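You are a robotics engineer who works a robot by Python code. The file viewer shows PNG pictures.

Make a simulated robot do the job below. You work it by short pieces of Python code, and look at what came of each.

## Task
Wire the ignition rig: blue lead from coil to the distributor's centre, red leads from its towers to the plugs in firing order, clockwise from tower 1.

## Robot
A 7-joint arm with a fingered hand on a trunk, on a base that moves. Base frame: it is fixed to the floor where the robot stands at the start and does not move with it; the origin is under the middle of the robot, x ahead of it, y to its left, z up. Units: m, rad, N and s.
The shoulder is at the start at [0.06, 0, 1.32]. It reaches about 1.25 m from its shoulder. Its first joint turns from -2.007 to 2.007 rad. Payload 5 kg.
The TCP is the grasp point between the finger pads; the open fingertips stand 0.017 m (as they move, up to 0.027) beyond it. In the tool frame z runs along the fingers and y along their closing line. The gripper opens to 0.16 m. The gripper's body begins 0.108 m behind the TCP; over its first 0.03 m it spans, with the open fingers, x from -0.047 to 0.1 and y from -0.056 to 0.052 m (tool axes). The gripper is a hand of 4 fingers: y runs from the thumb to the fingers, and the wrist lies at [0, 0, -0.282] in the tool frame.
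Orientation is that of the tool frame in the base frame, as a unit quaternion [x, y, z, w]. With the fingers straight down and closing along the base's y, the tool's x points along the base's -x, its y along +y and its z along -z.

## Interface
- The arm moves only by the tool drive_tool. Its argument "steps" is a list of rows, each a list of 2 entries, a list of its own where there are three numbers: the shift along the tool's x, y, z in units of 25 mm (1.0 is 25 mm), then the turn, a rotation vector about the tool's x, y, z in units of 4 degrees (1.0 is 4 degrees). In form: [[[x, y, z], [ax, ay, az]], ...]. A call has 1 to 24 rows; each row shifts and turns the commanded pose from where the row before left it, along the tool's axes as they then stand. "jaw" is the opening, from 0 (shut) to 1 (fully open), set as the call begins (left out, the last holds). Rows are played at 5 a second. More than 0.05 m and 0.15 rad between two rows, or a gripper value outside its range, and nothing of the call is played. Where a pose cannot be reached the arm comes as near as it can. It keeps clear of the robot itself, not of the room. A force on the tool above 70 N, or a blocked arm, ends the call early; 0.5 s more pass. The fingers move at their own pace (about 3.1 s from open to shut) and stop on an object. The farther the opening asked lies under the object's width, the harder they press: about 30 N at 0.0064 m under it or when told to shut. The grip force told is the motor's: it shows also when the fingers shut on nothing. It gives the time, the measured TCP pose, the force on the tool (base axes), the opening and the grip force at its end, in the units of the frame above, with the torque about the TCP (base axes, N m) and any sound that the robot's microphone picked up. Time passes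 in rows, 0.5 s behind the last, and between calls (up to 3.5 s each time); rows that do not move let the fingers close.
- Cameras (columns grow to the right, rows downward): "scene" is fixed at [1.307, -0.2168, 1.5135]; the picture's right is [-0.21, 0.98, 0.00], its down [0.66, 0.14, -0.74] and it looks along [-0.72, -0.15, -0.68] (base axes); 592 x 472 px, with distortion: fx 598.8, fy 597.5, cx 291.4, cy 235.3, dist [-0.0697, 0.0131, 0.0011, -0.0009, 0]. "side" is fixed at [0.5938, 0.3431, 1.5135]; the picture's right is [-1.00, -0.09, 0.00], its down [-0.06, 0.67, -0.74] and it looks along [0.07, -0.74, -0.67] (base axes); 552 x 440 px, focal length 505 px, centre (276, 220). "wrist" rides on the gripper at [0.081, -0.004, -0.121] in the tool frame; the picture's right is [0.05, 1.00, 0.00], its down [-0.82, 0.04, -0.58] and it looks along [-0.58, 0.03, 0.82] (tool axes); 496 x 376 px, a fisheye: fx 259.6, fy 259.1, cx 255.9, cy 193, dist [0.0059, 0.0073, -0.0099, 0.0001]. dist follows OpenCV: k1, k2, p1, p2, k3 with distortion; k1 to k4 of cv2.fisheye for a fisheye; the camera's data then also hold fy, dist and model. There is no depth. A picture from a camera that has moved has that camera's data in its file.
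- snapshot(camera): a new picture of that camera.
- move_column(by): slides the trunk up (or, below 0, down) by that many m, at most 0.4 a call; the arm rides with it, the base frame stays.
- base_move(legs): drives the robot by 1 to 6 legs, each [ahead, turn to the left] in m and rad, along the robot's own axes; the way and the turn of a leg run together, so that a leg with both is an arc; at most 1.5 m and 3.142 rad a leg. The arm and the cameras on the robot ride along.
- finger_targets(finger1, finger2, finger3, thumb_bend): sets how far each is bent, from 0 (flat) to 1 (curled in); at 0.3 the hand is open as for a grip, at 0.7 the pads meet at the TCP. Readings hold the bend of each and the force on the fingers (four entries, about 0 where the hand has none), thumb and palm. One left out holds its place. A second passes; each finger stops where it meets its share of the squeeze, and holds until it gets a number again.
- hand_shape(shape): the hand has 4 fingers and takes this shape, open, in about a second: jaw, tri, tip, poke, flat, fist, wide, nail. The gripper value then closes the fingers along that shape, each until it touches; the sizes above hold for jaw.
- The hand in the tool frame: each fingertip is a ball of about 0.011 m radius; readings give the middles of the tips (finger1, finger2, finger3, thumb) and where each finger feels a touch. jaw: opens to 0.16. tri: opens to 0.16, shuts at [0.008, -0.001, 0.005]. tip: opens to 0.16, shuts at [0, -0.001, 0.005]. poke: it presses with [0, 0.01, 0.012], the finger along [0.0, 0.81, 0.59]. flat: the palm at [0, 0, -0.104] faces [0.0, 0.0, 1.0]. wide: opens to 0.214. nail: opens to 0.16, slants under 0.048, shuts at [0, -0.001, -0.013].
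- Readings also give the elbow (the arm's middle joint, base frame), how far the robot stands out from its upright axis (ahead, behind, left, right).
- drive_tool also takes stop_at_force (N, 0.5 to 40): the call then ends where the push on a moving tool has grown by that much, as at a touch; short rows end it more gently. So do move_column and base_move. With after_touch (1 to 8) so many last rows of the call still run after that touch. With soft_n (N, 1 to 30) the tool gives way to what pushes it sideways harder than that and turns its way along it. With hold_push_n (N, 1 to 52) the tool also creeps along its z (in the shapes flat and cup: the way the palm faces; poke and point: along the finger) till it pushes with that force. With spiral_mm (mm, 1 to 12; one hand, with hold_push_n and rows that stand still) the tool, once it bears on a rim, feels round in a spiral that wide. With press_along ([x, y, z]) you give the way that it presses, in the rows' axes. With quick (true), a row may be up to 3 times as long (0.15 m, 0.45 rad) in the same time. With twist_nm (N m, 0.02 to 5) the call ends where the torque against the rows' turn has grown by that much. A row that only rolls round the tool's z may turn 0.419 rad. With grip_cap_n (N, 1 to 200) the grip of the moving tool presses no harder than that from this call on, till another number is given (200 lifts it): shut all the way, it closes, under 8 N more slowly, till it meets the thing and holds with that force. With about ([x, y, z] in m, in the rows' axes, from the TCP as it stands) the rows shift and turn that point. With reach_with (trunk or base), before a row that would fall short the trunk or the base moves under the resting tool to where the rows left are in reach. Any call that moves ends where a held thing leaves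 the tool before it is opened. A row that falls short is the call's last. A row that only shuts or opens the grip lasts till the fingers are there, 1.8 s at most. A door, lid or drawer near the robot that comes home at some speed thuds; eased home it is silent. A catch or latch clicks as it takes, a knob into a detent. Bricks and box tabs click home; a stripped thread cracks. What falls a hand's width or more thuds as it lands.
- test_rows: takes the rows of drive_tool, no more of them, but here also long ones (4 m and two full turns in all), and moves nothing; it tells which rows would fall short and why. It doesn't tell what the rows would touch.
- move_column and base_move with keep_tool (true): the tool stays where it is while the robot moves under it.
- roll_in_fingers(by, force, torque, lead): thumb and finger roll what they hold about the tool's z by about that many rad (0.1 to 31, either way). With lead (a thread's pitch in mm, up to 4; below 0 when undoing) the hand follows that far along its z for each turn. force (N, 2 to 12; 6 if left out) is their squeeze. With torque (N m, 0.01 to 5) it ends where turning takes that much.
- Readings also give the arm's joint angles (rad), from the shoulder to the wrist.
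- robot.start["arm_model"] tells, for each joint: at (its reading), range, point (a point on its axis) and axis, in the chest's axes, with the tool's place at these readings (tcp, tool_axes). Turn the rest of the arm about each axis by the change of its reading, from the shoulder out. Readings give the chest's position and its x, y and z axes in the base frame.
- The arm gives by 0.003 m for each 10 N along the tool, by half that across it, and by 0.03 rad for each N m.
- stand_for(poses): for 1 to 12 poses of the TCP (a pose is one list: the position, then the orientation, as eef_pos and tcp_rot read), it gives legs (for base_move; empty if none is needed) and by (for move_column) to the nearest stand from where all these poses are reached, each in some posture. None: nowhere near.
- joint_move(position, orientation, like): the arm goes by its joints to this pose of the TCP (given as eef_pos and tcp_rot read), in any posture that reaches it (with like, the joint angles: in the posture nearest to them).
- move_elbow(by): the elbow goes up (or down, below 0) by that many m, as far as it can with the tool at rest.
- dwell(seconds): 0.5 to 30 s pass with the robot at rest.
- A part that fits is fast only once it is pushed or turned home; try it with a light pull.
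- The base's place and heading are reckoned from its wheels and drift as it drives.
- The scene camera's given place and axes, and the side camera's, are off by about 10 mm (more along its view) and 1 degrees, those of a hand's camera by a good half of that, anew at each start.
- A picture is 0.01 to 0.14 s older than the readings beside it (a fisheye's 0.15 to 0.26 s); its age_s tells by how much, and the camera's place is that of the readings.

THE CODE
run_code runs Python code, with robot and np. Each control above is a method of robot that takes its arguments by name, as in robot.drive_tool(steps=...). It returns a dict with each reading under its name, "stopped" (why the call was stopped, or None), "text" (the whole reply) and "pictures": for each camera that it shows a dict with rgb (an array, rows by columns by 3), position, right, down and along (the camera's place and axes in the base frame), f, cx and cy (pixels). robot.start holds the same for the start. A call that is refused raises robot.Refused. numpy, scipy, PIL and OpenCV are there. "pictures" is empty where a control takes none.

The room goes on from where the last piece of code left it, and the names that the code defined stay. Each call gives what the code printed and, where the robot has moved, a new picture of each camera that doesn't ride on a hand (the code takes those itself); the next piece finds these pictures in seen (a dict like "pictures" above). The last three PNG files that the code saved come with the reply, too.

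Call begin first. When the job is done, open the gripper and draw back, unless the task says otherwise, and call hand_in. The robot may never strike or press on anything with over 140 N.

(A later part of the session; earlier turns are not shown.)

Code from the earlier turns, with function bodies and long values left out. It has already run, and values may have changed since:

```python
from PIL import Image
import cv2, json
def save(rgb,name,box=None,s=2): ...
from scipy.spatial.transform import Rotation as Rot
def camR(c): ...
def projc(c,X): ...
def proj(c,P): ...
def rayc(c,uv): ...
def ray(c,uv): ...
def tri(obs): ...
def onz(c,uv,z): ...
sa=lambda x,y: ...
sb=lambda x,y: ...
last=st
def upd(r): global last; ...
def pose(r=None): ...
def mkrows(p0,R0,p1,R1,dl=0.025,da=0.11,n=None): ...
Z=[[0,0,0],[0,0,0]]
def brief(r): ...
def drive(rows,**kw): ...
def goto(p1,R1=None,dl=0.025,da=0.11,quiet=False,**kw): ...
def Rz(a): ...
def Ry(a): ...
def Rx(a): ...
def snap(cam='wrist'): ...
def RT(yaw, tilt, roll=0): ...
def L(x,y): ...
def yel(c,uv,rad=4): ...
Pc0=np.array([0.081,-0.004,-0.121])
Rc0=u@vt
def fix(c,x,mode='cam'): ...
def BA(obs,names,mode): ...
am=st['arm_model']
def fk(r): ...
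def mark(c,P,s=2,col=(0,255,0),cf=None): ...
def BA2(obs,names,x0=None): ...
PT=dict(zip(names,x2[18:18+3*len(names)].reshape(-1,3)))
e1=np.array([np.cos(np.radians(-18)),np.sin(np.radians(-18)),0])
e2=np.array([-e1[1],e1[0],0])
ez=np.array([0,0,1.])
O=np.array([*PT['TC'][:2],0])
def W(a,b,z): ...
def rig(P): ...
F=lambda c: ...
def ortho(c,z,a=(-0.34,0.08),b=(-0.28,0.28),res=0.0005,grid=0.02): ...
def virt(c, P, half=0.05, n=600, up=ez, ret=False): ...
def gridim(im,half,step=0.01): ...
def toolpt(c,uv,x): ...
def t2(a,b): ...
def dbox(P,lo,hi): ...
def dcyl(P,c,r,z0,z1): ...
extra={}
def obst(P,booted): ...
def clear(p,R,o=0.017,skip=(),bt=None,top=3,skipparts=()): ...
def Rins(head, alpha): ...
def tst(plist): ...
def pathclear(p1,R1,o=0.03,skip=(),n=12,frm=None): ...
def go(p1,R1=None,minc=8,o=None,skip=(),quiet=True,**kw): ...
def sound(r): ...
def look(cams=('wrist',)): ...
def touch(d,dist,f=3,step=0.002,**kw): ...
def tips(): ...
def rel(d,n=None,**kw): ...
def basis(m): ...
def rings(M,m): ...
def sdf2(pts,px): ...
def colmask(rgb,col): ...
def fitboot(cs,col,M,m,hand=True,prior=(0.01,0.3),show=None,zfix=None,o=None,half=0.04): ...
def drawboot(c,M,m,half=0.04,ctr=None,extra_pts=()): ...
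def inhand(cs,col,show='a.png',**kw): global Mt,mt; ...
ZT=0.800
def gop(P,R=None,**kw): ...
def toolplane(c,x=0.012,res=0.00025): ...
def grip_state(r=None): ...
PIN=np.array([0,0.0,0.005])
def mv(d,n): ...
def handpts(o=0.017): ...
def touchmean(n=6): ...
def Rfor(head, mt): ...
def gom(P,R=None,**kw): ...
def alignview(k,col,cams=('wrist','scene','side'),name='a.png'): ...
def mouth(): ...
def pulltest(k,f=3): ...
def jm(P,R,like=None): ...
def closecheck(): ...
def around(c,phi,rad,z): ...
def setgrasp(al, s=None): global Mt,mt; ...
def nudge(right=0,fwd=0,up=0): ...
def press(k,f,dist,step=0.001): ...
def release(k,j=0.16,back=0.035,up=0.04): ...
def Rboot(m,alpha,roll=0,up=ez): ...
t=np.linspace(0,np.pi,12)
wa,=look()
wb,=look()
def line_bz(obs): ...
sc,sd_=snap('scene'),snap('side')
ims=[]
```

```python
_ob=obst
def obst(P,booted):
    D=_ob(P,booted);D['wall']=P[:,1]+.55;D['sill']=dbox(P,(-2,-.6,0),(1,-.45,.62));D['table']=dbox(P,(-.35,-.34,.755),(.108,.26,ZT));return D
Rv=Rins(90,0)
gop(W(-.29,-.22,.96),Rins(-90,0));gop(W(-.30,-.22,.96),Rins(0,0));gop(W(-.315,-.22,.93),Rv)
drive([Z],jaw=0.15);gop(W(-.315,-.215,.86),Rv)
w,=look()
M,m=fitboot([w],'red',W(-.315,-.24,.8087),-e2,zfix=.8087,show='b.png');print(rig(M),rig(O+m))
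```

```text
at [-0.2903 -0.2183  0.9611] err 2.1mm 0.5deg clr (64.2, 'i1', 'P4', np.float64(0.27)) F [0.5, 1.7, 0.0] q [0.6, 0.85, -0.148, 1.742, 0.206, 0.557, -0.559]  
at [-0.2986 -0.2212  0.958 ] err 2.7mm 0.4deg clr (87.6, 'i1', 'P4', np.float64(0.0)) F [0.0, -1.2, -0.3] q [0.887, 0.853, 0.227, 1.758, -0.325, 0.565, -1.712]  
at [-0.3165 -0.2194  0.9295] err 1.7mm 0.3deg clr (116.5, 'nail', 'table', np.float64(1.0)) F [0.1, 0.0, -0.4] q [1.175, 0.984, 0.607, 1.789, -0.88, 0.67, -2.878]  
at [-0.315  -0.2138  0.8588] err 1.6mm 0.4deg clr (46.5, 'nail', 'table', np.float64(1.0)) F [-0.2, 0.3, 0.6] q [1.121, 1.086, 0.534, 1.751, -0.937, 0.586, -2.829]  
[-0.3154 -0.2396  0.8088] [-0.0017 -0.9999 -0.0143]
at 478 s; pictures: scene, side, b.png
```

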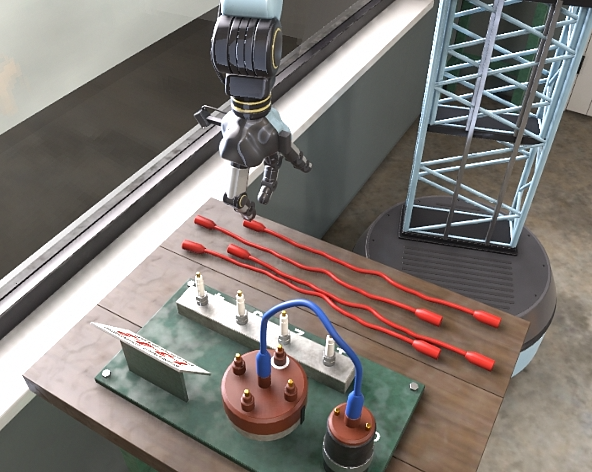

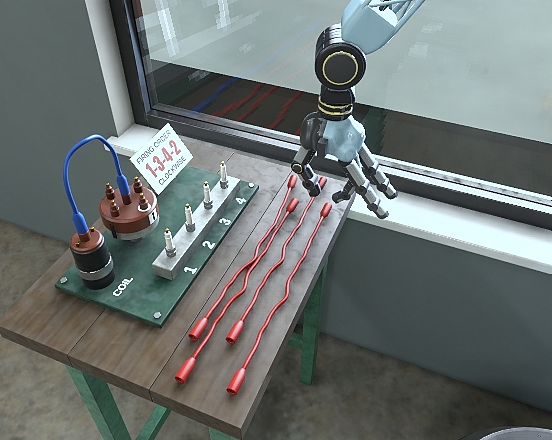

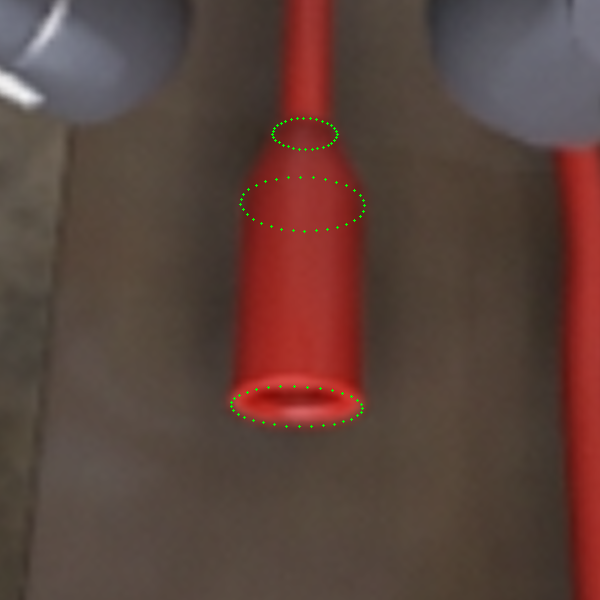

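```python
def weakpinch(G,R,cap=4):
    gop(np.array([*G[:2],.826]),R,minc=1,dl=0.012)
    touch(-ez,0.018,2.5,0.0015)
    r=drive([Z]*3,jaw=0,grip_cap_n=cap);r=drive([Z]*2);grip_state()
weakpinch(M-0.018*m,Rv)
p,R=pose();r=drive(mkrows(p,R,p+0.0015*ez,R,n=1)+mkrows(p,R,p-0.10*e2-0.004*e1,R,n=12));grip_state();print(tips()[[1,3]])
if not r['stopped']:
    p,R=pose();r=drive(mkrows(p,R,p-0.10*e2+0.004*e1-0.003*ez,R,n=9));grip_state();print(tips()[[1,3]])
```

```text
at [-0.3136 -0.2215  0.8279] err 2.6mm 0.2deg clr (12.5, 'nail', 'table', np.float64(1.0)) F [-0.2, 1.3, 0.0] q [1.101, 1.133, 0.497, 1.721, -0.967, 0.552, -2.815]  
touch: moved 14.7 pin [-0.3145 -0.2206  0.8132] F [-0.3, -0.2, 0.6] ff [0.0, 0.0, 0.0, 0.0, 0.6, 0.0] op 0.0235 | stopped in row 11: the force on the tool changed by as much as was asked; the commanded pose now lies on the row's line, as far along as the tool got {'touch': [None, None, None, [-0.001, -0.0271, 0.0186]], 'stopped in row 11': "the force on the tool changed by as much as was asked; the commanded pose now lies on the row's line, as far along as the tool got"}
  t 484.4 op 0.0111 F 4.2 [0.0, 3.9, 0.1, 0.0, 5.1, 0.0] tips [[30.0, 104.9, -1.4], [0.1, 15.4, 5.7], [-29.5, 105.1, -1.6], [0.5, -19.1, 4.4]] touch [None, [0.4, 8.1, 7.1], None, [0.3, -11.7, 11.0]] 
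  t 487.3 op 0.0103 F 4.3 [0.0, 3.9, 0.1, 0.1, 3.6, 0.1] tips [[30.0, 104.9, -1.4], [0.1, 15.4, 5.7], [-29.5, 105.1, -1.6], [0.5, -19.1, 4.4]] touch [None, [0.6, 7.9, 6.8], None, [0.3, -9.2, 8.0]] 
[[-0.3331 -0.3216  0.8147]
 [-0.2986 -0.322   0.8161]]
  t 490.2 op 0.0102 F 3.9 [0.0, 3.8, 0.0, 0.0, 3.5, 0.1] tips [[30.0, 104.9, -1.4], [0.1, 15.4, 5.7], [-29.5, 105.1, -1.6], [0.5, -19.1, 4.4]] touch [None, [-0.2, 8.5, 6.7], None, [-0.2, -8.6, 7.9]] 
[[-0.331  -0.4211  0.8134]
 [-0.2965 -0.4219  0.8151]]
at 490 s; pictures: scene, side
```

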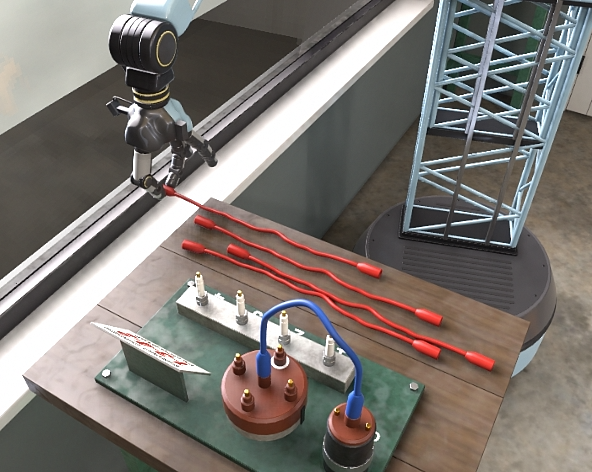

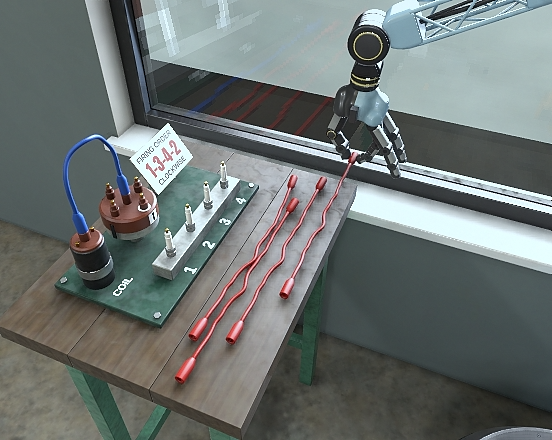

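```python
rel(-0.012*ez,n=4)
drive([Z]*2,jaw=0.2);drive([Z]*3)
rel(0.07*ez)
gop(W(-.315,-.39,.88),Rins(0,10))
upd(robot.dwell(seconds=3));wa,sc,sd_=look(('wrist','scene','side'))
P_=W(-.314,-.40,.785)
Image.fromarray(np.hstack([virt(c,P_,0.07) for c in(wa,sc,sd_)])).save('a.png')
```

```text
rel [ -0.  -0. -12.] pin [-0.3157 -0.421   0.8144] F [0.0, -0.6, -0.9] ff [0.0, 3.8, 0.0, 0.0, 3.6, 0.0] op 0.0102 3.8 |  {'touch': [None, [0.0001, 0.0076, 0.0068], None, [-0.0003, -0.0094, 0.0076]], 'out of reach, approached as far as the arm can': 'row 1 (row 1: joint 7 at its end (1 is at the shoulder); short by 0.004 m and 0.017 rad)'}
rel [ 0.  0. 70.] pin [-0.3159 -0.4198  0.883 ] F [0.2, 0.3, -0.7] ff [0.0, 0.0, 0.1, 0.1, 0.0, 0.0] op 0.0289 0.0 |  
at [-0.3127 -0.3901  0.8816] err 2.8mm 0.5deg clr (27.1, 'cam', 'wall', np.float64(0.0)) F [0.6, 0.0, -0.1] q [1.662, 1.386, 1.094, 1.632, -1.436, 0.922, -1.358]
at 502 s; pictures: scene, side, a.png
```

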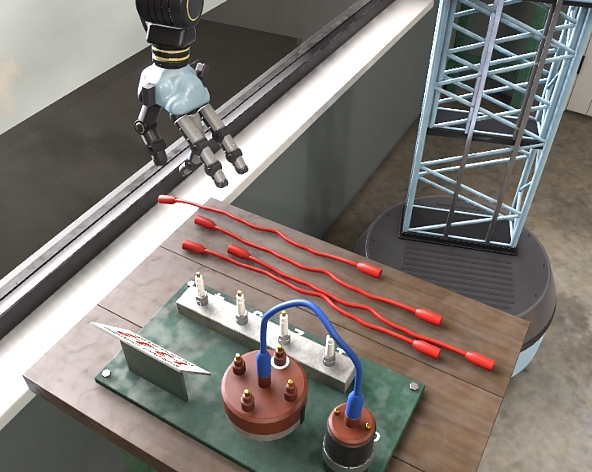

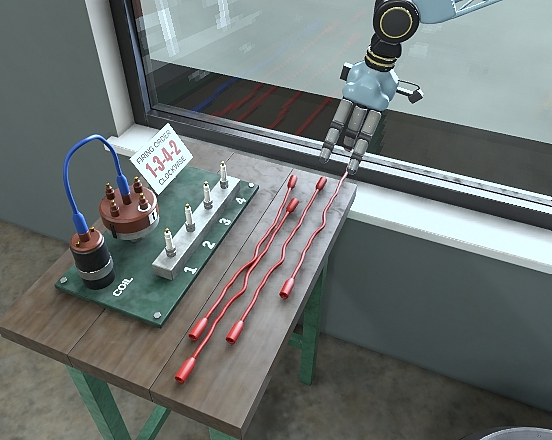

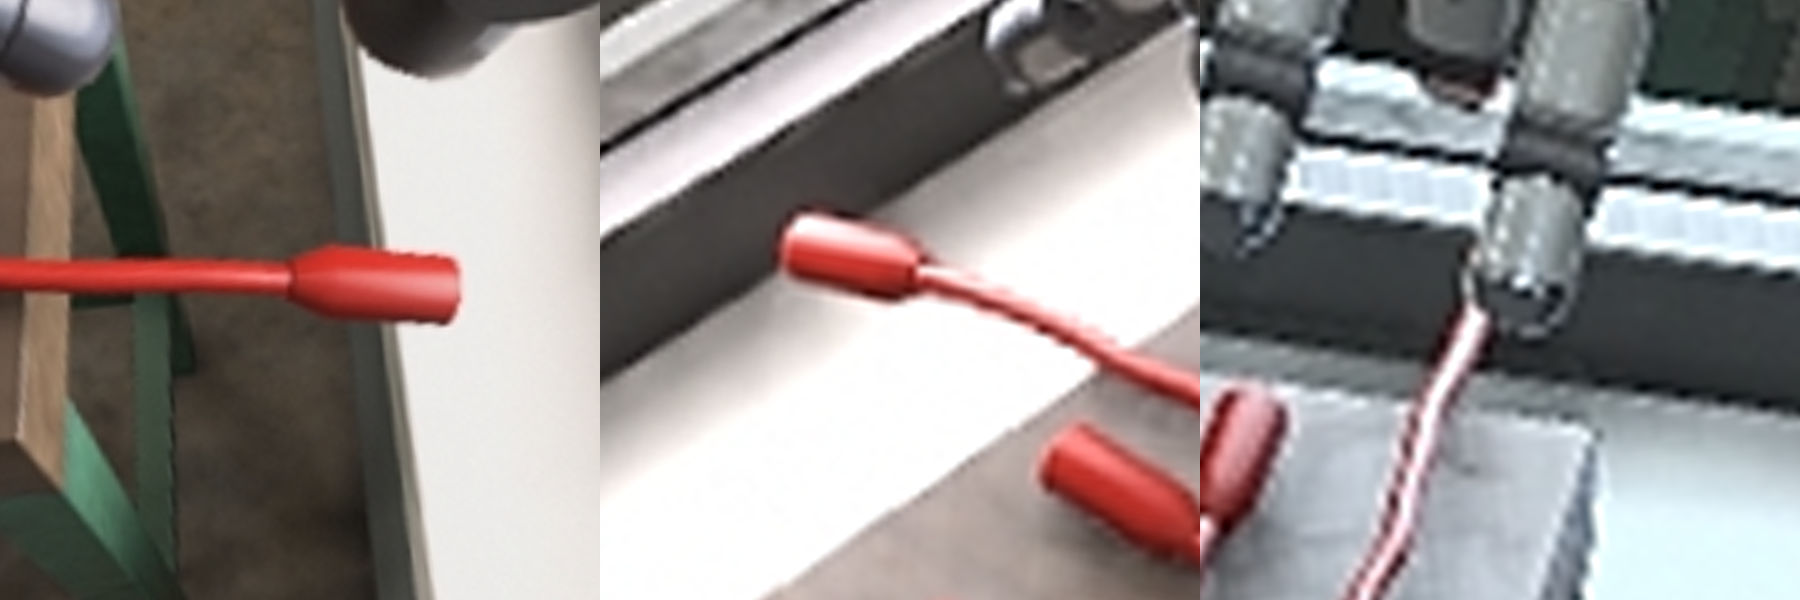

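```python
print('elbow',last['elbow'],rig(np.array(last['elbow'])))
r=upd(robot.move_elbow(by=0.25));print(r['joint angles'],rig(np.array(r['elbow'])),r['stopped'],r['contact_force'])
def go(p1,R1=None,minc=8,o=None,skip=(),quiet=True,**kw):
    if R1 is None:R1=pose()[1]
    pc=pathclear(np.array(p1),R1,o or max(last['opening'],0.017),skip)
    if pc[0]<minc: raise Exception(f'path too close {pc}')
    r=goto(p1,R1,quiet=True,**kw);p,R=pose()
    e=np.linalg.norm(p-p1)*1000;ea=np.degrees(Rot.from_matrix(R@R1.T).magnitude());el=rig(np.array(r['elbow']))
    s={k:v for k,v in (sound(r) or {}).items() if k!='touch' and not k.startswith('stopped')}
    print('at',rig(p+R@PIN),f'err {e:.1f}mm {ea:.1f}deg clr',pc[:3],'F',r['contact_force'],'q',r['joint angles'],'elb',el.round(2),r['stopped'] or '',s or '')
    if r['stopped'] and ('stop_at_force' not in kw or 'left the tool' in r['stopped']): raise Exception(r['stopped'])
    if e>8: raise Exception('not reached')
    if el[1]<-0.36 or el[2]<1.2: print('  !! elbow',el)
    return r
gop(W(-.315,-.41,.87),Rins(50,5));wb,=look()
M,m=fitboot([wa,wb,sc],'red',W(-.316,-.435,.775),-e2-0.45*ez,o=0.03,show='b.png');print(rig(M),rig(O+m))
```

```text
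elbow [0.0566, -0.4957, 1.3713] [-0.7717 -0.4269  1.3713]
[1.154, 0.998, 0.251, 1.635, -0.25, 0.403, -2.068] [-0.6173 -0.2787  1.5317] None [-0.4, 0.1, 0.1]
at [-0.3151 -0.4094  0.8715] err 1.7mm 0.3deg clr (43.9, 'cam', 'wall') F [0.6, 0.0, 0.1] q [1.29, 1.115, 0.464, 1.471, -0.539, 0.679, -2.761] elb [-0.65 -0.33  1.48]  
[-0.3116 -0.4336  0.7787] [ 0.0629 -0.8923 -0.4471]
at 507 s; pictures: scene, side, b.png
```

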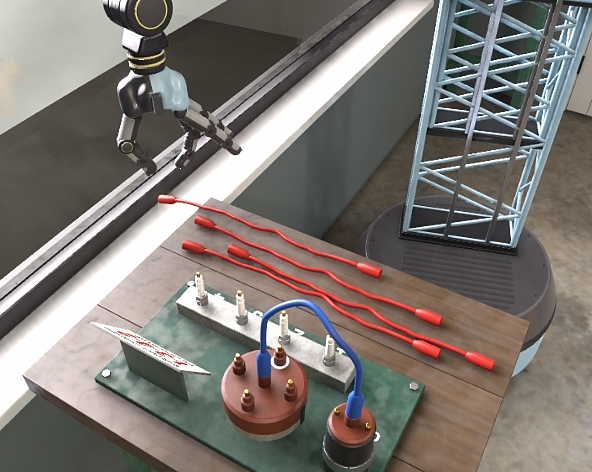

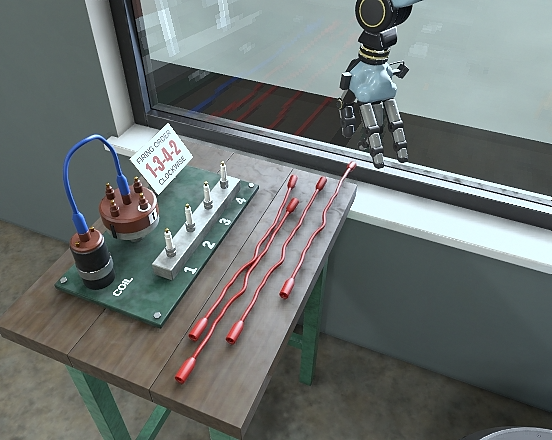

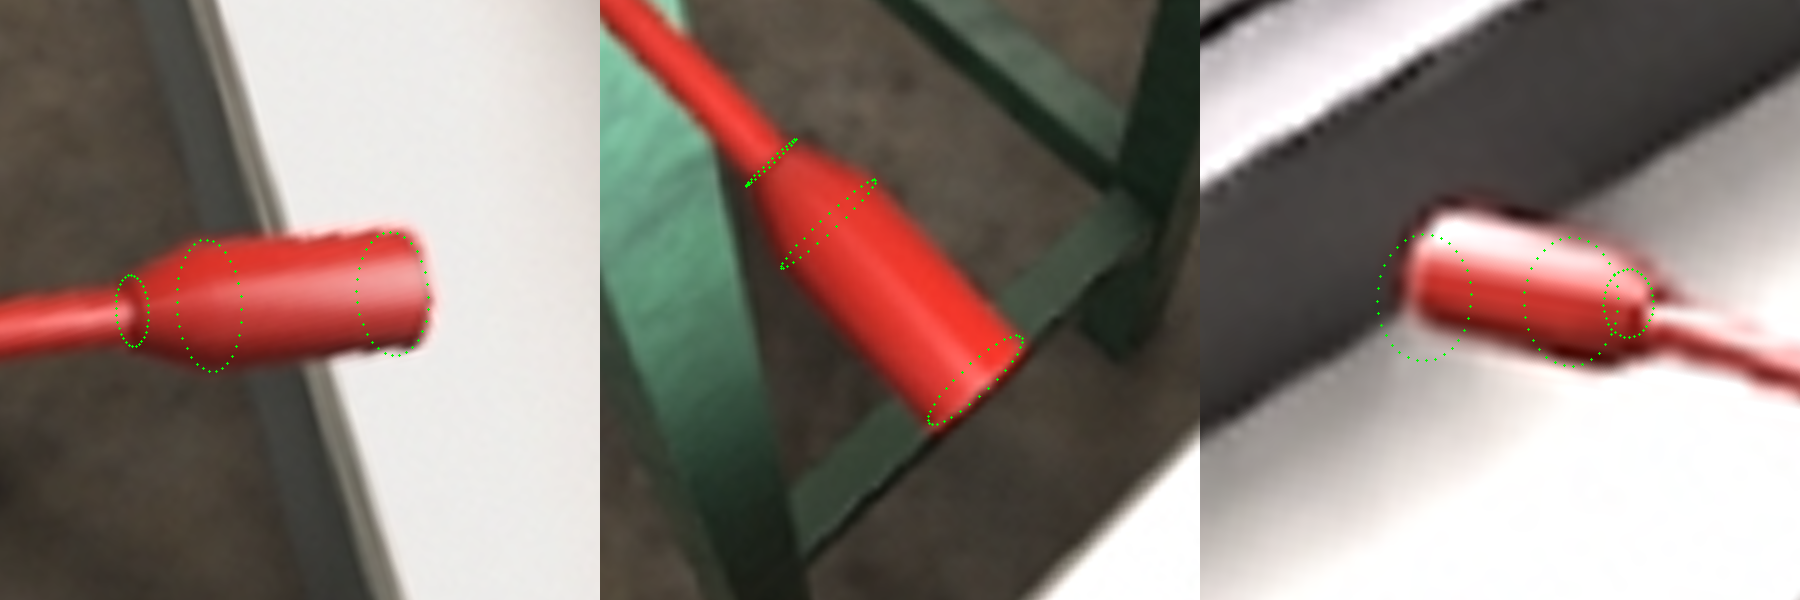

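```python
AX=[np.array(a)/np.linalg.norm(a) for a in am['axis']];PTS=[np.array(p) for p in am['point']];QAT=np.array(am['at']);RNG=np.array(am['range'])
def fkq(q):
    R=np.eye(3);t=np.zeros(3);J=[]
    for i in range(7):
        J.append((R@AX[i],R@PTS[i]+t))
        Ri=Rot.from_rotvec(AX[i]*(q[i]-QAT[i])).as_matrix();t=t+R@(PTS[i]-Ri@PTS[i]);R=R@Ri
    return R@np.array(am['tcp'])+t,R@np.array(am['tool_axes']).T,J
def chest():
    return np.array(last['chest position']),np.array(last['chest axes']).T
def ik(p,R,q0,q3=None,ch=None):
    cp,cR=ch or chest();p=cR.T@(p-cp);R=cR.T@R;q=np.array(q0,float)
    if q3 is not None:q[2]=q3
    for it in range(80):
        pp,RR,J=fkq(q);e=np.r_[p-pp,0.3*Rot.from_matrix(R@RR.T).as_rotvec()]
        if np.linalg.norm(e)<2e-4:break
        Jm=np.array([np.r_[np.cross(a,pp-o),0.3*a] for a,o in J]).T
        if q3 is not None:Jm[:,2]=0
        dq=Jm.T@np.linalg.solve(Jm@Jm.T+1e-4*np.eye(6),e);q+=dq*min(1,0.4/np.abs(dq).max())
    else: return None
    return q,rig(cp+cR@fkq(q)[2][3][1])
wrap=lambda a:(a+np.pi)%(2*np.pi)-np.pi
def postures(P,R,q3s=(-1.0,-.5,0,.5,1.0),ch=None):
    p=P-R@PIN
    for q3 in q3s:
        s=None
        for q0 in([0.5+q3*0.8,1.0,q3,1.4,0,.6,0],[0.5+q3*0.8,1.0,q3,1.4,1,.6,2],[0.5+q3*0.8,1.0,q3,1.4,-1,.6,-2]):
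            s=ik(p,R,q0,q3,ch)
            if s is not None and s[0][3]>0:break
        if s is None:print('  q3',q3,'none');continue
        q,el=s;q=wrap(q)
        if q[5]<0:q[4:]=wrap(np.array([q[4]+np.pi,-q[5],q[6]+np.pi]))
        f=wrap(np.array([q[4]+np.pi,-q[5],q[6]+np.pi]))
        print('  ',q.round(2),'flip',f.round(2),'elbow',el.round(2))
G=M-0.020*m;Rg=Rboot(m,38,0)
print(clear(G-Rg@PIN,Rg,0.03));print('pick');postures(G,Rg)
print('mid');postures(W(-.25,-.25,.98),Rins(85,38))
for al in(40,60):
    print('P1',al);postures(PT['P1'],Rins(66,al))
```

```text
[(43.4, 't', 'table'), (43.8, 'i3', 'table'), (55.3, 'f', 'table')]
pick
   [ 0.16  1.53 -1.    1.6   1.47  0.56  1.7 ] flip [-1.67 -0.56 -1.44] elbow [-0.42  0.08  1.29]
   [ 0.47  1.25 -0.5   1.6   0.32  0.18  2.48] flip [-2.82 -0.18 -0.66] elbow [-0.45 -0.05  1.42]
   [ 0.83  1.16  0.    1.6  -1.24  0.39 -2.55] flip [ 1.9  -0.39  0.59] elbow [-0.51 -0.19  1.46]
   [ 1.19  1.25  0.5   1.6  -1.66  0.76 -2.47] flip [ 1.49 -0.76  0.67] elbow [-0.59 -0.31  1.42]
   [ 1.49  1.53  1.    1.6  -1.99  1.19 -2.6 ] flip [ 1.15 -1.19  0.54] elbow [-0.7  -0.4   1.29]
mid
   [ 0.41  1.32 -1.    1.32  1.4   1.72  1.94] flip [-1.74 -1.72 -1.2 ] elbow [-0.44 -0.04  1.4 ]
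   [ 0.65  1.12 -0.5   1.32  1.    1.42  2.06] flip [-2.14 -1.42 -1.08] elbow [-0.49 -0.13  1.48]
   [0.94 1.05 0.   1.32 0.6  1.22 2.26] flip [-2.54 -1.22 -0.88] elbow [-0.55 -0.22  1.51]
   [1.22 1.12 0.5  1.32 0.14 1.11 2.55] flip [-3.01 -1.11 -0.59] elbow [-0.62 -0.31  1.48]
   [ 1.46  1.33  1.    1.32 -0.42  1.16  2.91] flip [ 2.73 -1.16 -0.24] elbow [-0.69 -0.39  1.4 ]
P1 40
   [-0.03  1.43 -1.    1.43  1.89  1.47  2.4 ] flip [-1.25 -1.47 -0.75] elbow [-0.44  0.18  1.35]
   [ 0.23  1.19 -0.5   1.43  1.5   1.1   2.35] flip [-1.64 -1.1  -0.79] elbow [-0.44  0.06  1.45]
   [0.55 1.12 0.   1.43 1.08 0.8  2.46] flip [-2.06 -0.8  -0.69] elbow [-0.47 -0.06  1.48]
   [0.87 1.19 0.5  1.43 0.45 0.57 2.82] flip [-2.7  -0.57 -0.32] elbow [-0.5  -0.19  1.45]
   [ 1.13  1.43  1.    1.43 -0.54  0.59 -2.78] flip [ 2.6  -0.59  0.37] elbow [-0.55 -0.29  1.35]
P1 60
   [ 0.06  1.55 -1.    1.38  2.2   1.76  2.32] flip [-0.94 -1.76 -0.82] elbow [-0.43  0.14  1.28]
   [ 0.32  1.31 -0.5   1.38  1.76  1.41  2.17] flip [-1.38 -1.41 -0.97] elbow [-0.43  0.02  1.39]
   [0.63 1.23 0.   1.38 1.37 1.07 2.17] flip [-1.77 -1.07 -0.97] elbow [-0.46 -0.11  1.42]
   [0.95 1.31 0.5  1.38 0.87 0.77 2.36] flip [-2.27 -0.77 -0.79] elbow [-0.51 -0.23  1.39]
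   [1.21 1.55 1.   1.38 0.   0.61 2.9 ] flip [-3.14 -0.61 -0.24] elbow [-0.58 -0.32  1.28]
at 507 s; pictures: none, as the robot has not moved
```

```python
gop(W(-.32,-.25,1.02),Rins(30,0))
s=ik(W(-.33,-.30,1.0)-Rg@PIN,Rg,[0.3,1.35,-.75,1.6,1.0,.33,2.0],-.75);print(s)
jm(W(-.33,-.30,1.0),Rg,s[0].tolist())
u=Rg@np.array([np.cos(np.radians(38)),0,-np.sin(np.radians(38))])
gop(G+0.10*u,Rg);gop(G+0.035*u,Rg)
wc,=look()
M,m=fitboot([wa,wb,wc],'red',M,m,o=0.03,show='b.png');print(rig(M),rig(O+m))
```

```text
at [-0.3196 -0.2501  1.0193] err 0.8mm 0.1deg clr (43.3, 'cam', 'wall') F [0.2, 0.0, -0.2] q [1.054, 0.757, 0.382, 1.785, -0.422, 0.681, -2.215] elb [-0.64 -0.19  1.64]  
(array([ 0.1094,  0.9071, -0.75  ,  1.9118,  0.4543,  0.3453,  2.3834]), array([-0.5115,  0.0992,  1.5878]))
jm at [-0.3301 -0.2996  1.0007] q [0.101, 0.916, -0.766, 1.909, 0.499, 0.353, 2.339] elbow [0.4734, -0.0732, 1.5835]  
at [-0.3111 -0.4616  0.8755] err 2.4mm 0.1deg clr (45.3, 'i1', 'wall') F [-0.7, -0.3, 0.6] q [0.463, 1.178, -0.611, 1.587, 0.557, 0.295, 2.197] elb [-0.45 -0.05  1.47]  
at [-0.3105 -0.4291  0.8189] err 2.6mm 0.1deg clr (44.4, 'i1', 'wall') F [-0.6, 0.4, -0.3] q [0.433, 1.255, -0.581, 1.585, 0.597, 0.234, 2.224] elb [-0.44 -0.04  1.43]  
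[-0.3121 -0.4341  0.7798] [ 0.0303 -0.9205 -0.3895]
at 522 s; pictures: scene, side, b.png
```

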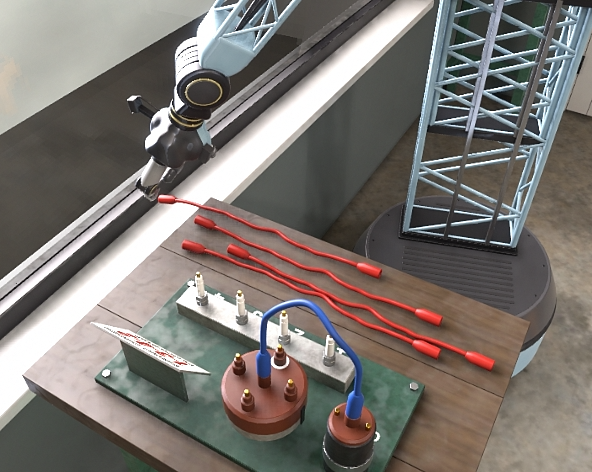

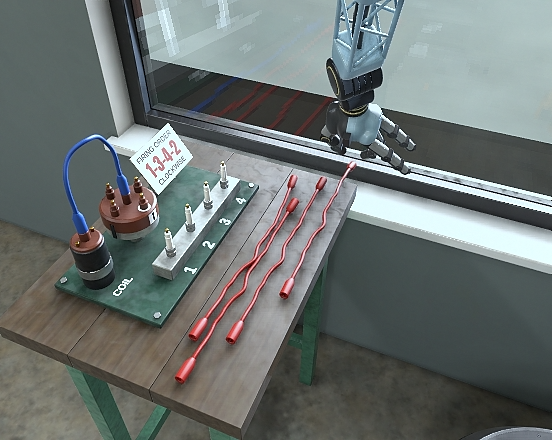

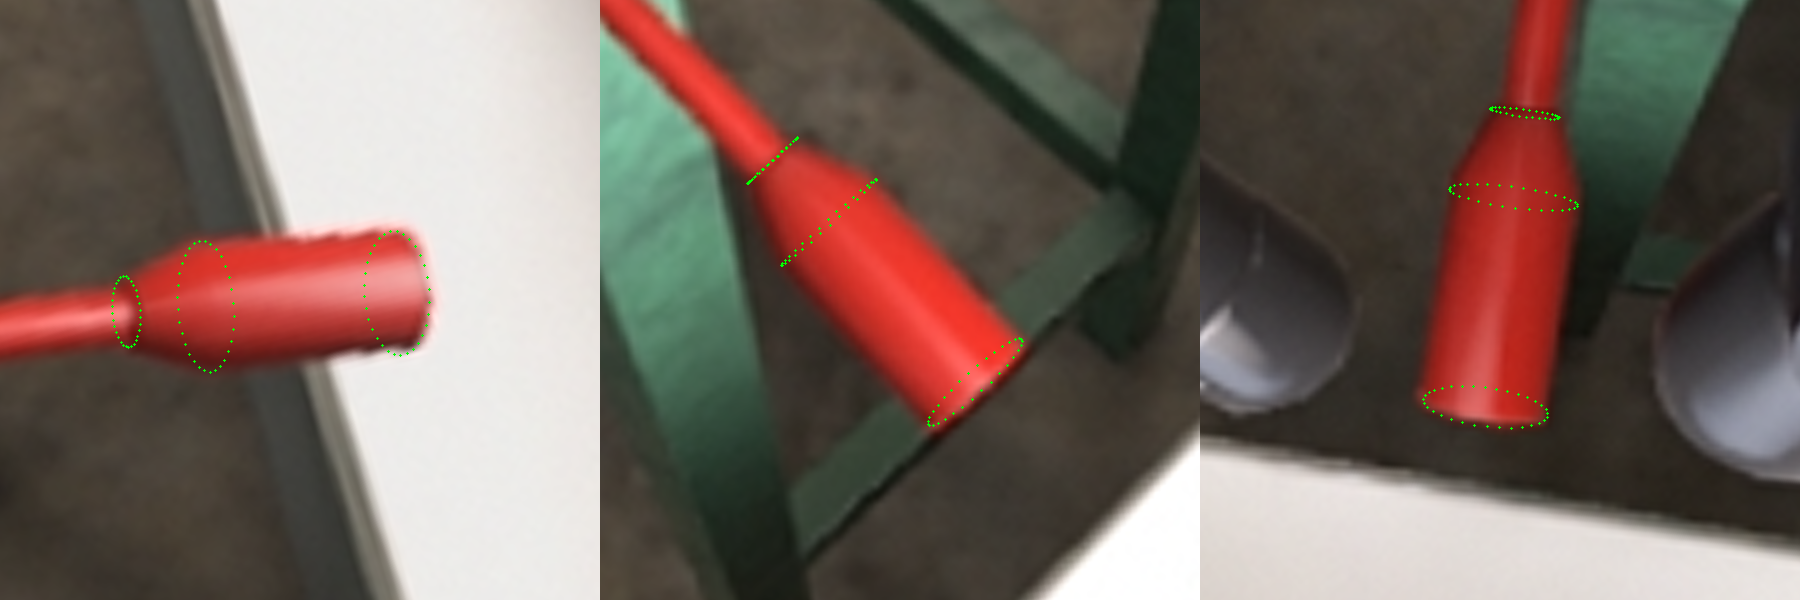

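```python
def settle(P,R,tol=0.0012):
    # small correction using the mean of tool reading and camera-derived place
    w,=look();pe=(w['tp']+w['position']-camR(w)@Rc0.T@Pc0)/2;e=P-(pe+R@PIN)
    print('  settle err',(e*1000).round(1))
    if np.linalg.norm(e)>tol:
        p,Rr=pose();drive(mkrows(p,Rr,p+0.8*e,Rr,n=2));w,=look()
    return w
G=M-0.020*m;Rg=Rboot(m,38,0)
gop(G,Rg,dl=0.007);w=settle(G,Rg)
p,R=pose();Mt,mt=R.T@(M-p),R.T@m;inhand([w],'red',prior=(0.002,0.02))
off=closecheck()
w,=look();inhand([w],'red',prior=(0.002,0.02),show='b.png')
```

```text
at [-0.3118 -0.4169  0.7892] err 2.2mm 0.3deg clr (38.3, 'i3', 'table') F [-0.5, -0.4, 0.3] q [0.36, 1.335, -0.627, 1.581, 0.646, 0.19, 2.302] elb [-0.43 -0.    1.39]  
  settle err [-0.5 -0.7 -1. ]
mouth tool [11.9948  1.0364 17.9248] alpha 41.8 skew 1.4 grip at 17.7 off [ 0.24    0.5966 -0.2343] | world mouth [-0.3133 -0.434   0.7821] dir [ 0.0103 -0.9433 -0.3318]
  t 528.4 op 0.0116 F 5.8 [0.0, 5.5, 0.0, 0.0, 5.5, 0.1] tips [[30.4, 95.9, 5.2], [-0.5, 16.6, 5.8], [-29.6, 95.8, 4.5], [0.2, -19.3, 4.5]] touch [None, [0.0, 7.5, 6.2], None, [-0.4, -9.3, 3.5]] 
touch mean [[0.1, 7.7, 5.9], [0.5, -9.1, 4.0]] sd 0.36 op 0.0116 ff [0.0, 5.5, 0.0, 0.1, 5.5, 0.0]
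boot offset outward (mm) ~ -0.3
mouth tool [12.0824 -0.8717 18.1727] alpha 45.0 skew -0.3 grip at 17.9 off [-0.5405 -0.7811  0.5342] | world mouth [-0.3112 -0.4343  0.7817] dir [ 0.0407 -0.9595 -0.2788]
at 532 s; pictures: scene, side, a.png, b.png
```

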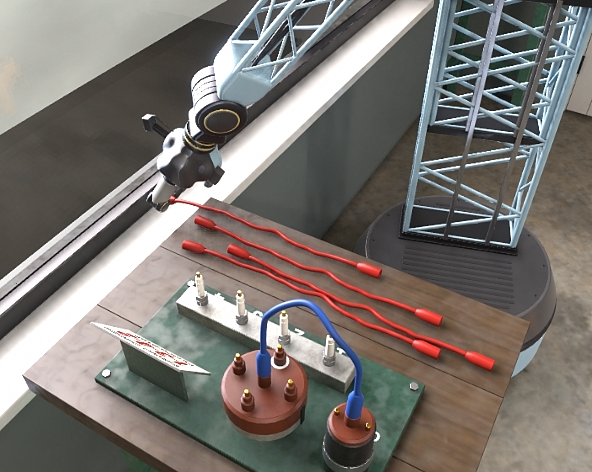

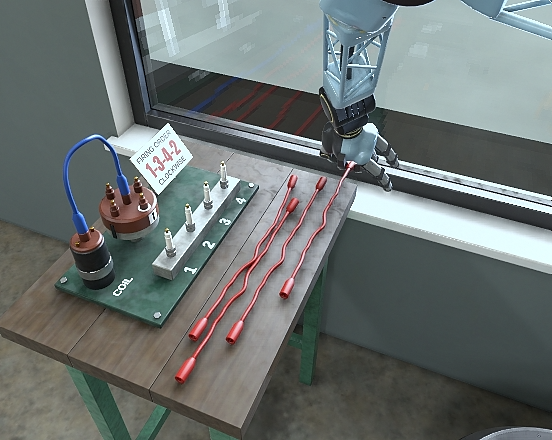

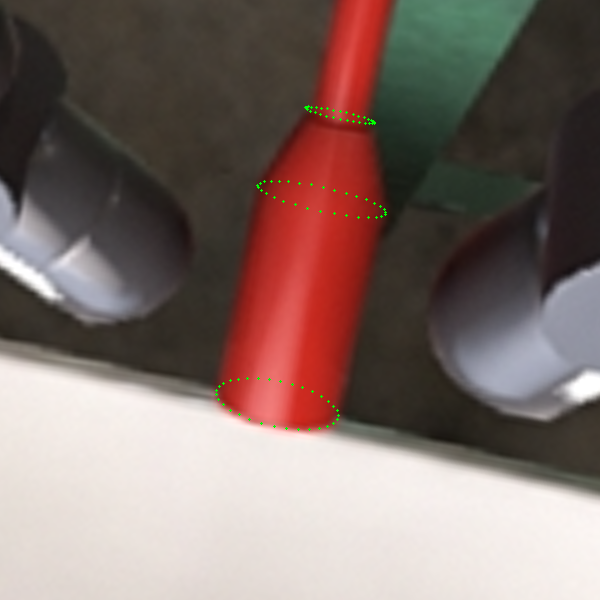

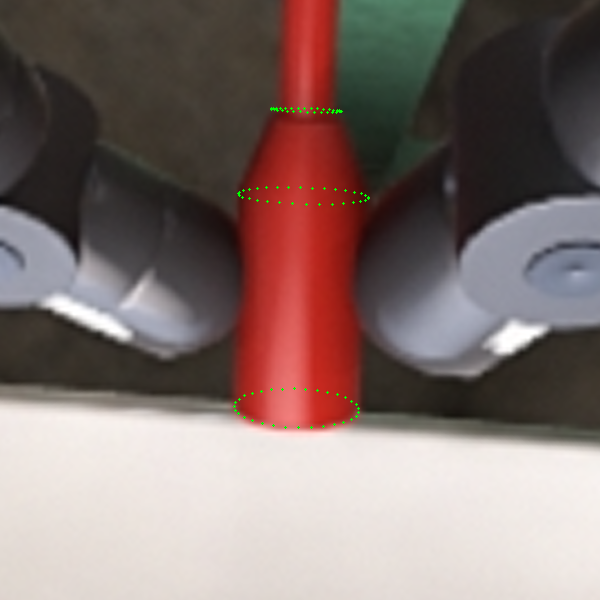

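```python
drive([Z]*4,jaw=0,grip_cap_n=33);grip_state()
al0=39;mt=np.array([np.sin(np.radians(al0)),0,np.cos(np.radians(al0))]);Mt=PIN+0.018*mt
gop(W(-.312,-.41,.86),Rg,dl=0.012)
Rm=Rboot(-e2*np.cos(np.radians(50))-ez*np.sin(np.radians(50)),39,0)
gop(W(-.31,-.36,.96),Rm,dl=0.012,da=0.06);grip_state()
gop(W(-.30,-.28,1.05),Rins(90,39),dl=0.012,da=0.06);grip_state()
upd(robot.dwell(seconds=1));w,sc,sd_=look(('wrist','scene','side'));inhand([w,sc,sd_],'red',prior=(0.002,0.2))
save(w['rgb'],'b.png')
```

```text
t 532.9 op 0.011 F 30.1 [0.1, 27.1, 0.1, 0.0, 27.3, 0.0] tips [[30.0, 96.2, 4.5], [-0.4, 14.3, 5.5], [-29.6, 95.8, 4.5], [0.7, -17.3, 3.1]] touch [None, [0.4, 8.5, 6.3], None, [0.1, -8.2, 4.0]] 
at [-0.3118 -0.4103  0.8599] err 0.3mm 0.3deg clr (39.5, 'i3', 'table') F [-0.9, 0.5, -0.6] q [0.304, 1.23, -0.688, 1.66, 0.637, 0.25, 2.286] elb [-0.44  0.02  1.45]  
at [-0.3102 -0.3592  0.9615] err 1.7mm 0.3deg clr (76.4, 'i3', 'table') F [0.9, -0.1, -1.8] q [0.552, 0.981, -0.503, 1.599, 0.628, 0.714, 2.107] elb [-0.5  -0.08  1.57]  
  t 537.3 op 0.011 F 29.5 [0.0, 27.3, 0.0, 0.0, 27.2, 0.1] tips [[30.1, 94.7, 4.3], [-0.4, 14.3, 5.5], [-29.6, 95.8, 4.5], [0.7, -17.3, 3.1]] touch [None, [0.2, 7.9, 6.4], None, [-0.2, -8.6, 4.5]] 
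at [-0.2989 -0.2806  1.048 ] err 2.4mm 0.2deg clr (19.4, 'wrist', 'wall') F [-0.1, -1.0, -1.6] q [0.827, 1.005, -0.284, 1.353, 0.742, 1.407, 2.058] elb [-0.54 -0.18  1.55]  
  t 540.5 op 0.0111 F 30.1 [0.0, 27.7, 0.1, 0.1, 27.7, 0.0] tips [[30.1, 94.7, 4.3], [-0.1, 16.1, 5.7], [-29.6, 95.8, 4.5], [0.7, -17.3, 3.1]] touch [None, [-0.1, 9.3, 5.8], None, [0.3, -7.7, 4.9]] 
mouth tool [13.1435 -0.1871 17.9746] alpha 53.3 skew -2.4 grip at 18.3 off [-1.5014  0.5879  2.0554] | world mouth [-0.299  -0.2821  1.0294] dir [ 0.0456 -0.2431 -0.9689]
at 542 s; pictures: scene, side, a.png, b.png
```

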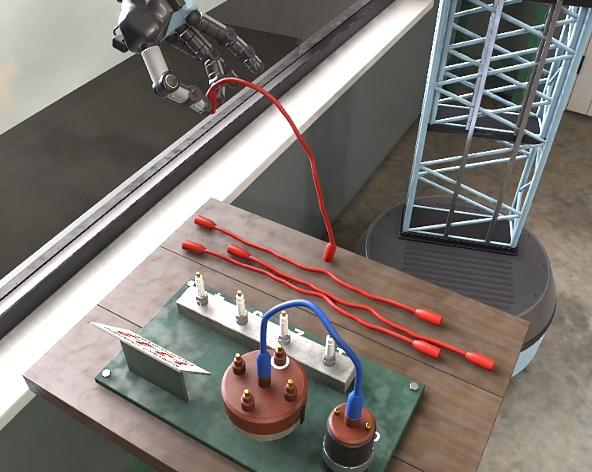

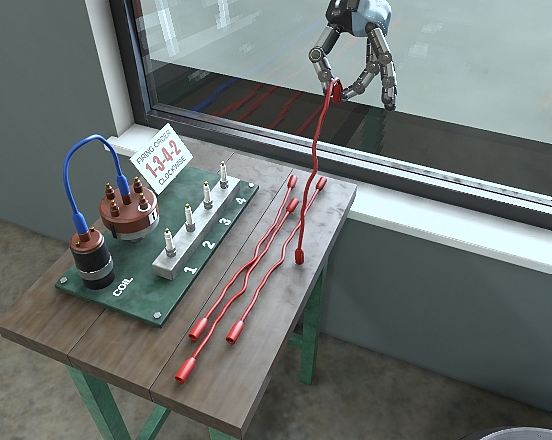

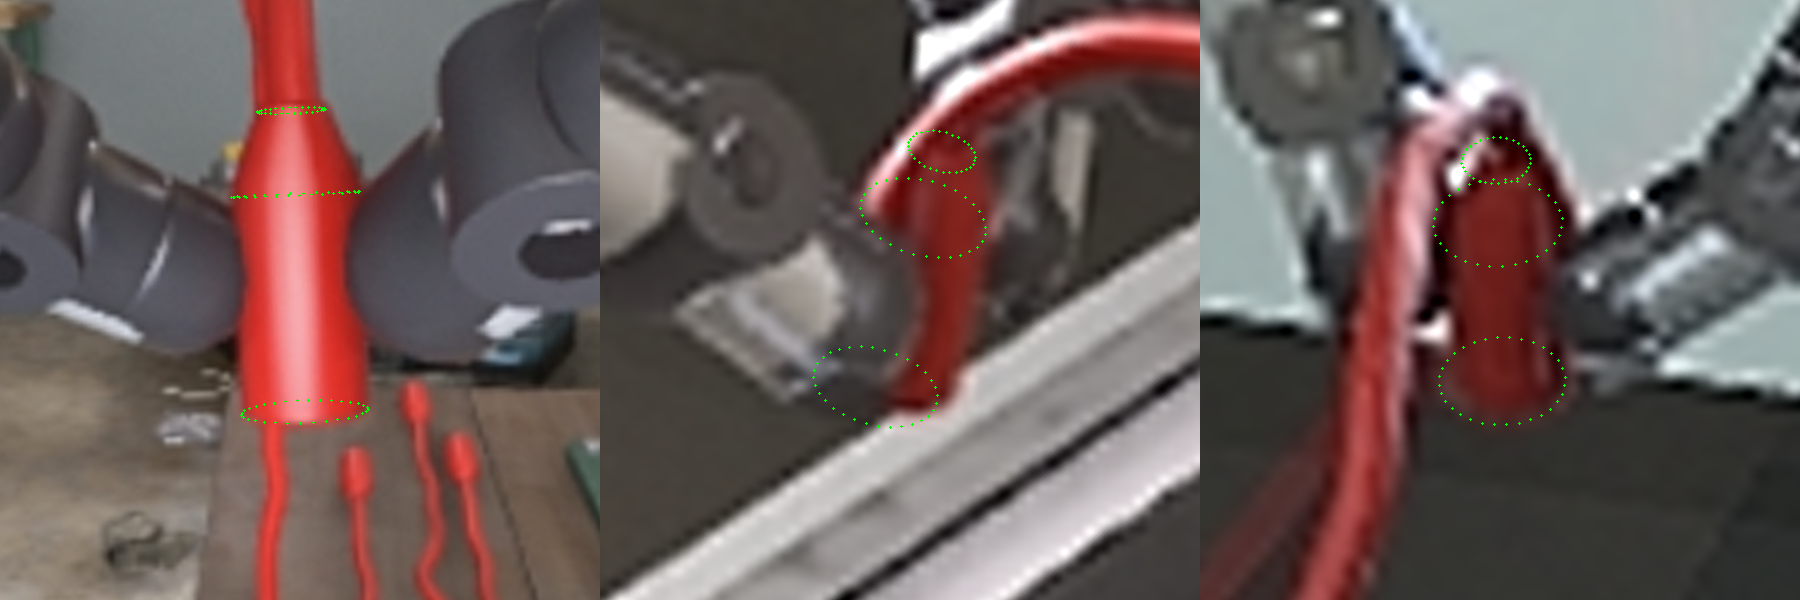

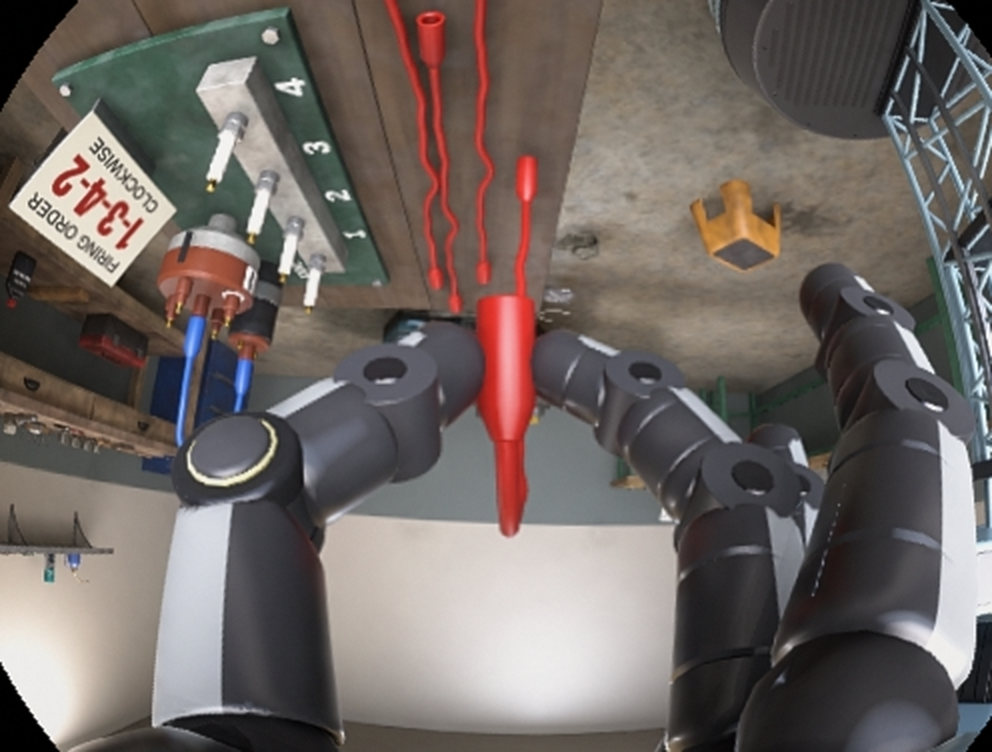

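```python
Mf,e=tri([(F(sc),(328,260)),(F(sd_),(299,262)),(F(w),L(527,158))]);print(rig(Mf),e)
Mf,mf=fitboot([w,sc,sd_],'red',Mf,-ez,hand=False,show='c.png');print('free',rig(Mf),rig(O+mf))
gop(W(-.27,-.15,1.08),Rins(90,50),dl=0.012,da=0.05)
gop(W(-.20,0.08,1.08),Rins(80,52),dl=0.012,da=0.05);grip_state()
upd(robot.dwell(seconds=2));w,sc,sd_=look(('wrist','scene','side'));inhand([w],'red',prior=(0.002,0.1),show='b.png');inhand([w,sc,sd_],'red',prior=(0.002,0.2))
```

```text
[-0.3136 -0.0717  0.7985] [0.7, 0.5, 0.4]
free [-0.3135 -0.0734  0.8019] [-0.0056 -0.2293 -0.9733]
at [-0.2704 -0.1497  1.0811] err 1.2mm 0.4deg clr (18.4, 'wrist', 'wall') F [0.5, 0.8, -0.1] q [0.761, 0.955, -0.188, 1.457, 0.843, 1.445, 2.117] elb [-0.54 -0.15  1.57]  
at [-0.2014  0.0795  1.0796] err 1.5mm 0.3deg clr (110.5, 'wrist', 'wall') F [-0.9, -0.2, -0.3] q [0.539, 0.867, -0.061, 1.667, 1.121, 1.119, 2.248] elb [-0.52 -0.05  1.61]  
  t 550.0 op 0.0115 F 29.9 [0.1, 28.7, 0.1, 0.0, 29.0, 0.0] tips [[30.9, 95.4, 4.1], [-0.1, 16.1, 5.7], [-30.0, 94.0, 5.3], [0.7, -17.3, 3.1]] touch [None, [-0.1, 9.2, 4.7], None, [0.3, -6.9, 4.2]] 
mouth tool [15.9081 -1.0906 14.2627] alpha 62.0 skew -3.3 grip at 18.4 off [-0.331  -0.035   0.6175] | world mouth [-0.201   0.077   1.0616] dir [ 0.0288 -0.1829 -0.9827]
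mouth tool [16.0998 -0.9855 13.0658] alpha 68.3 skew -2.9 grip at 18.0 off [-0.5782 -0.0889  1.4442] | world mouth [-0.2013  0.0759  1.0622] dir [ 0.003  -0.2882 -0.9576]
at 553 s; pictures: scene, side, c.png, b.png, a.png
```

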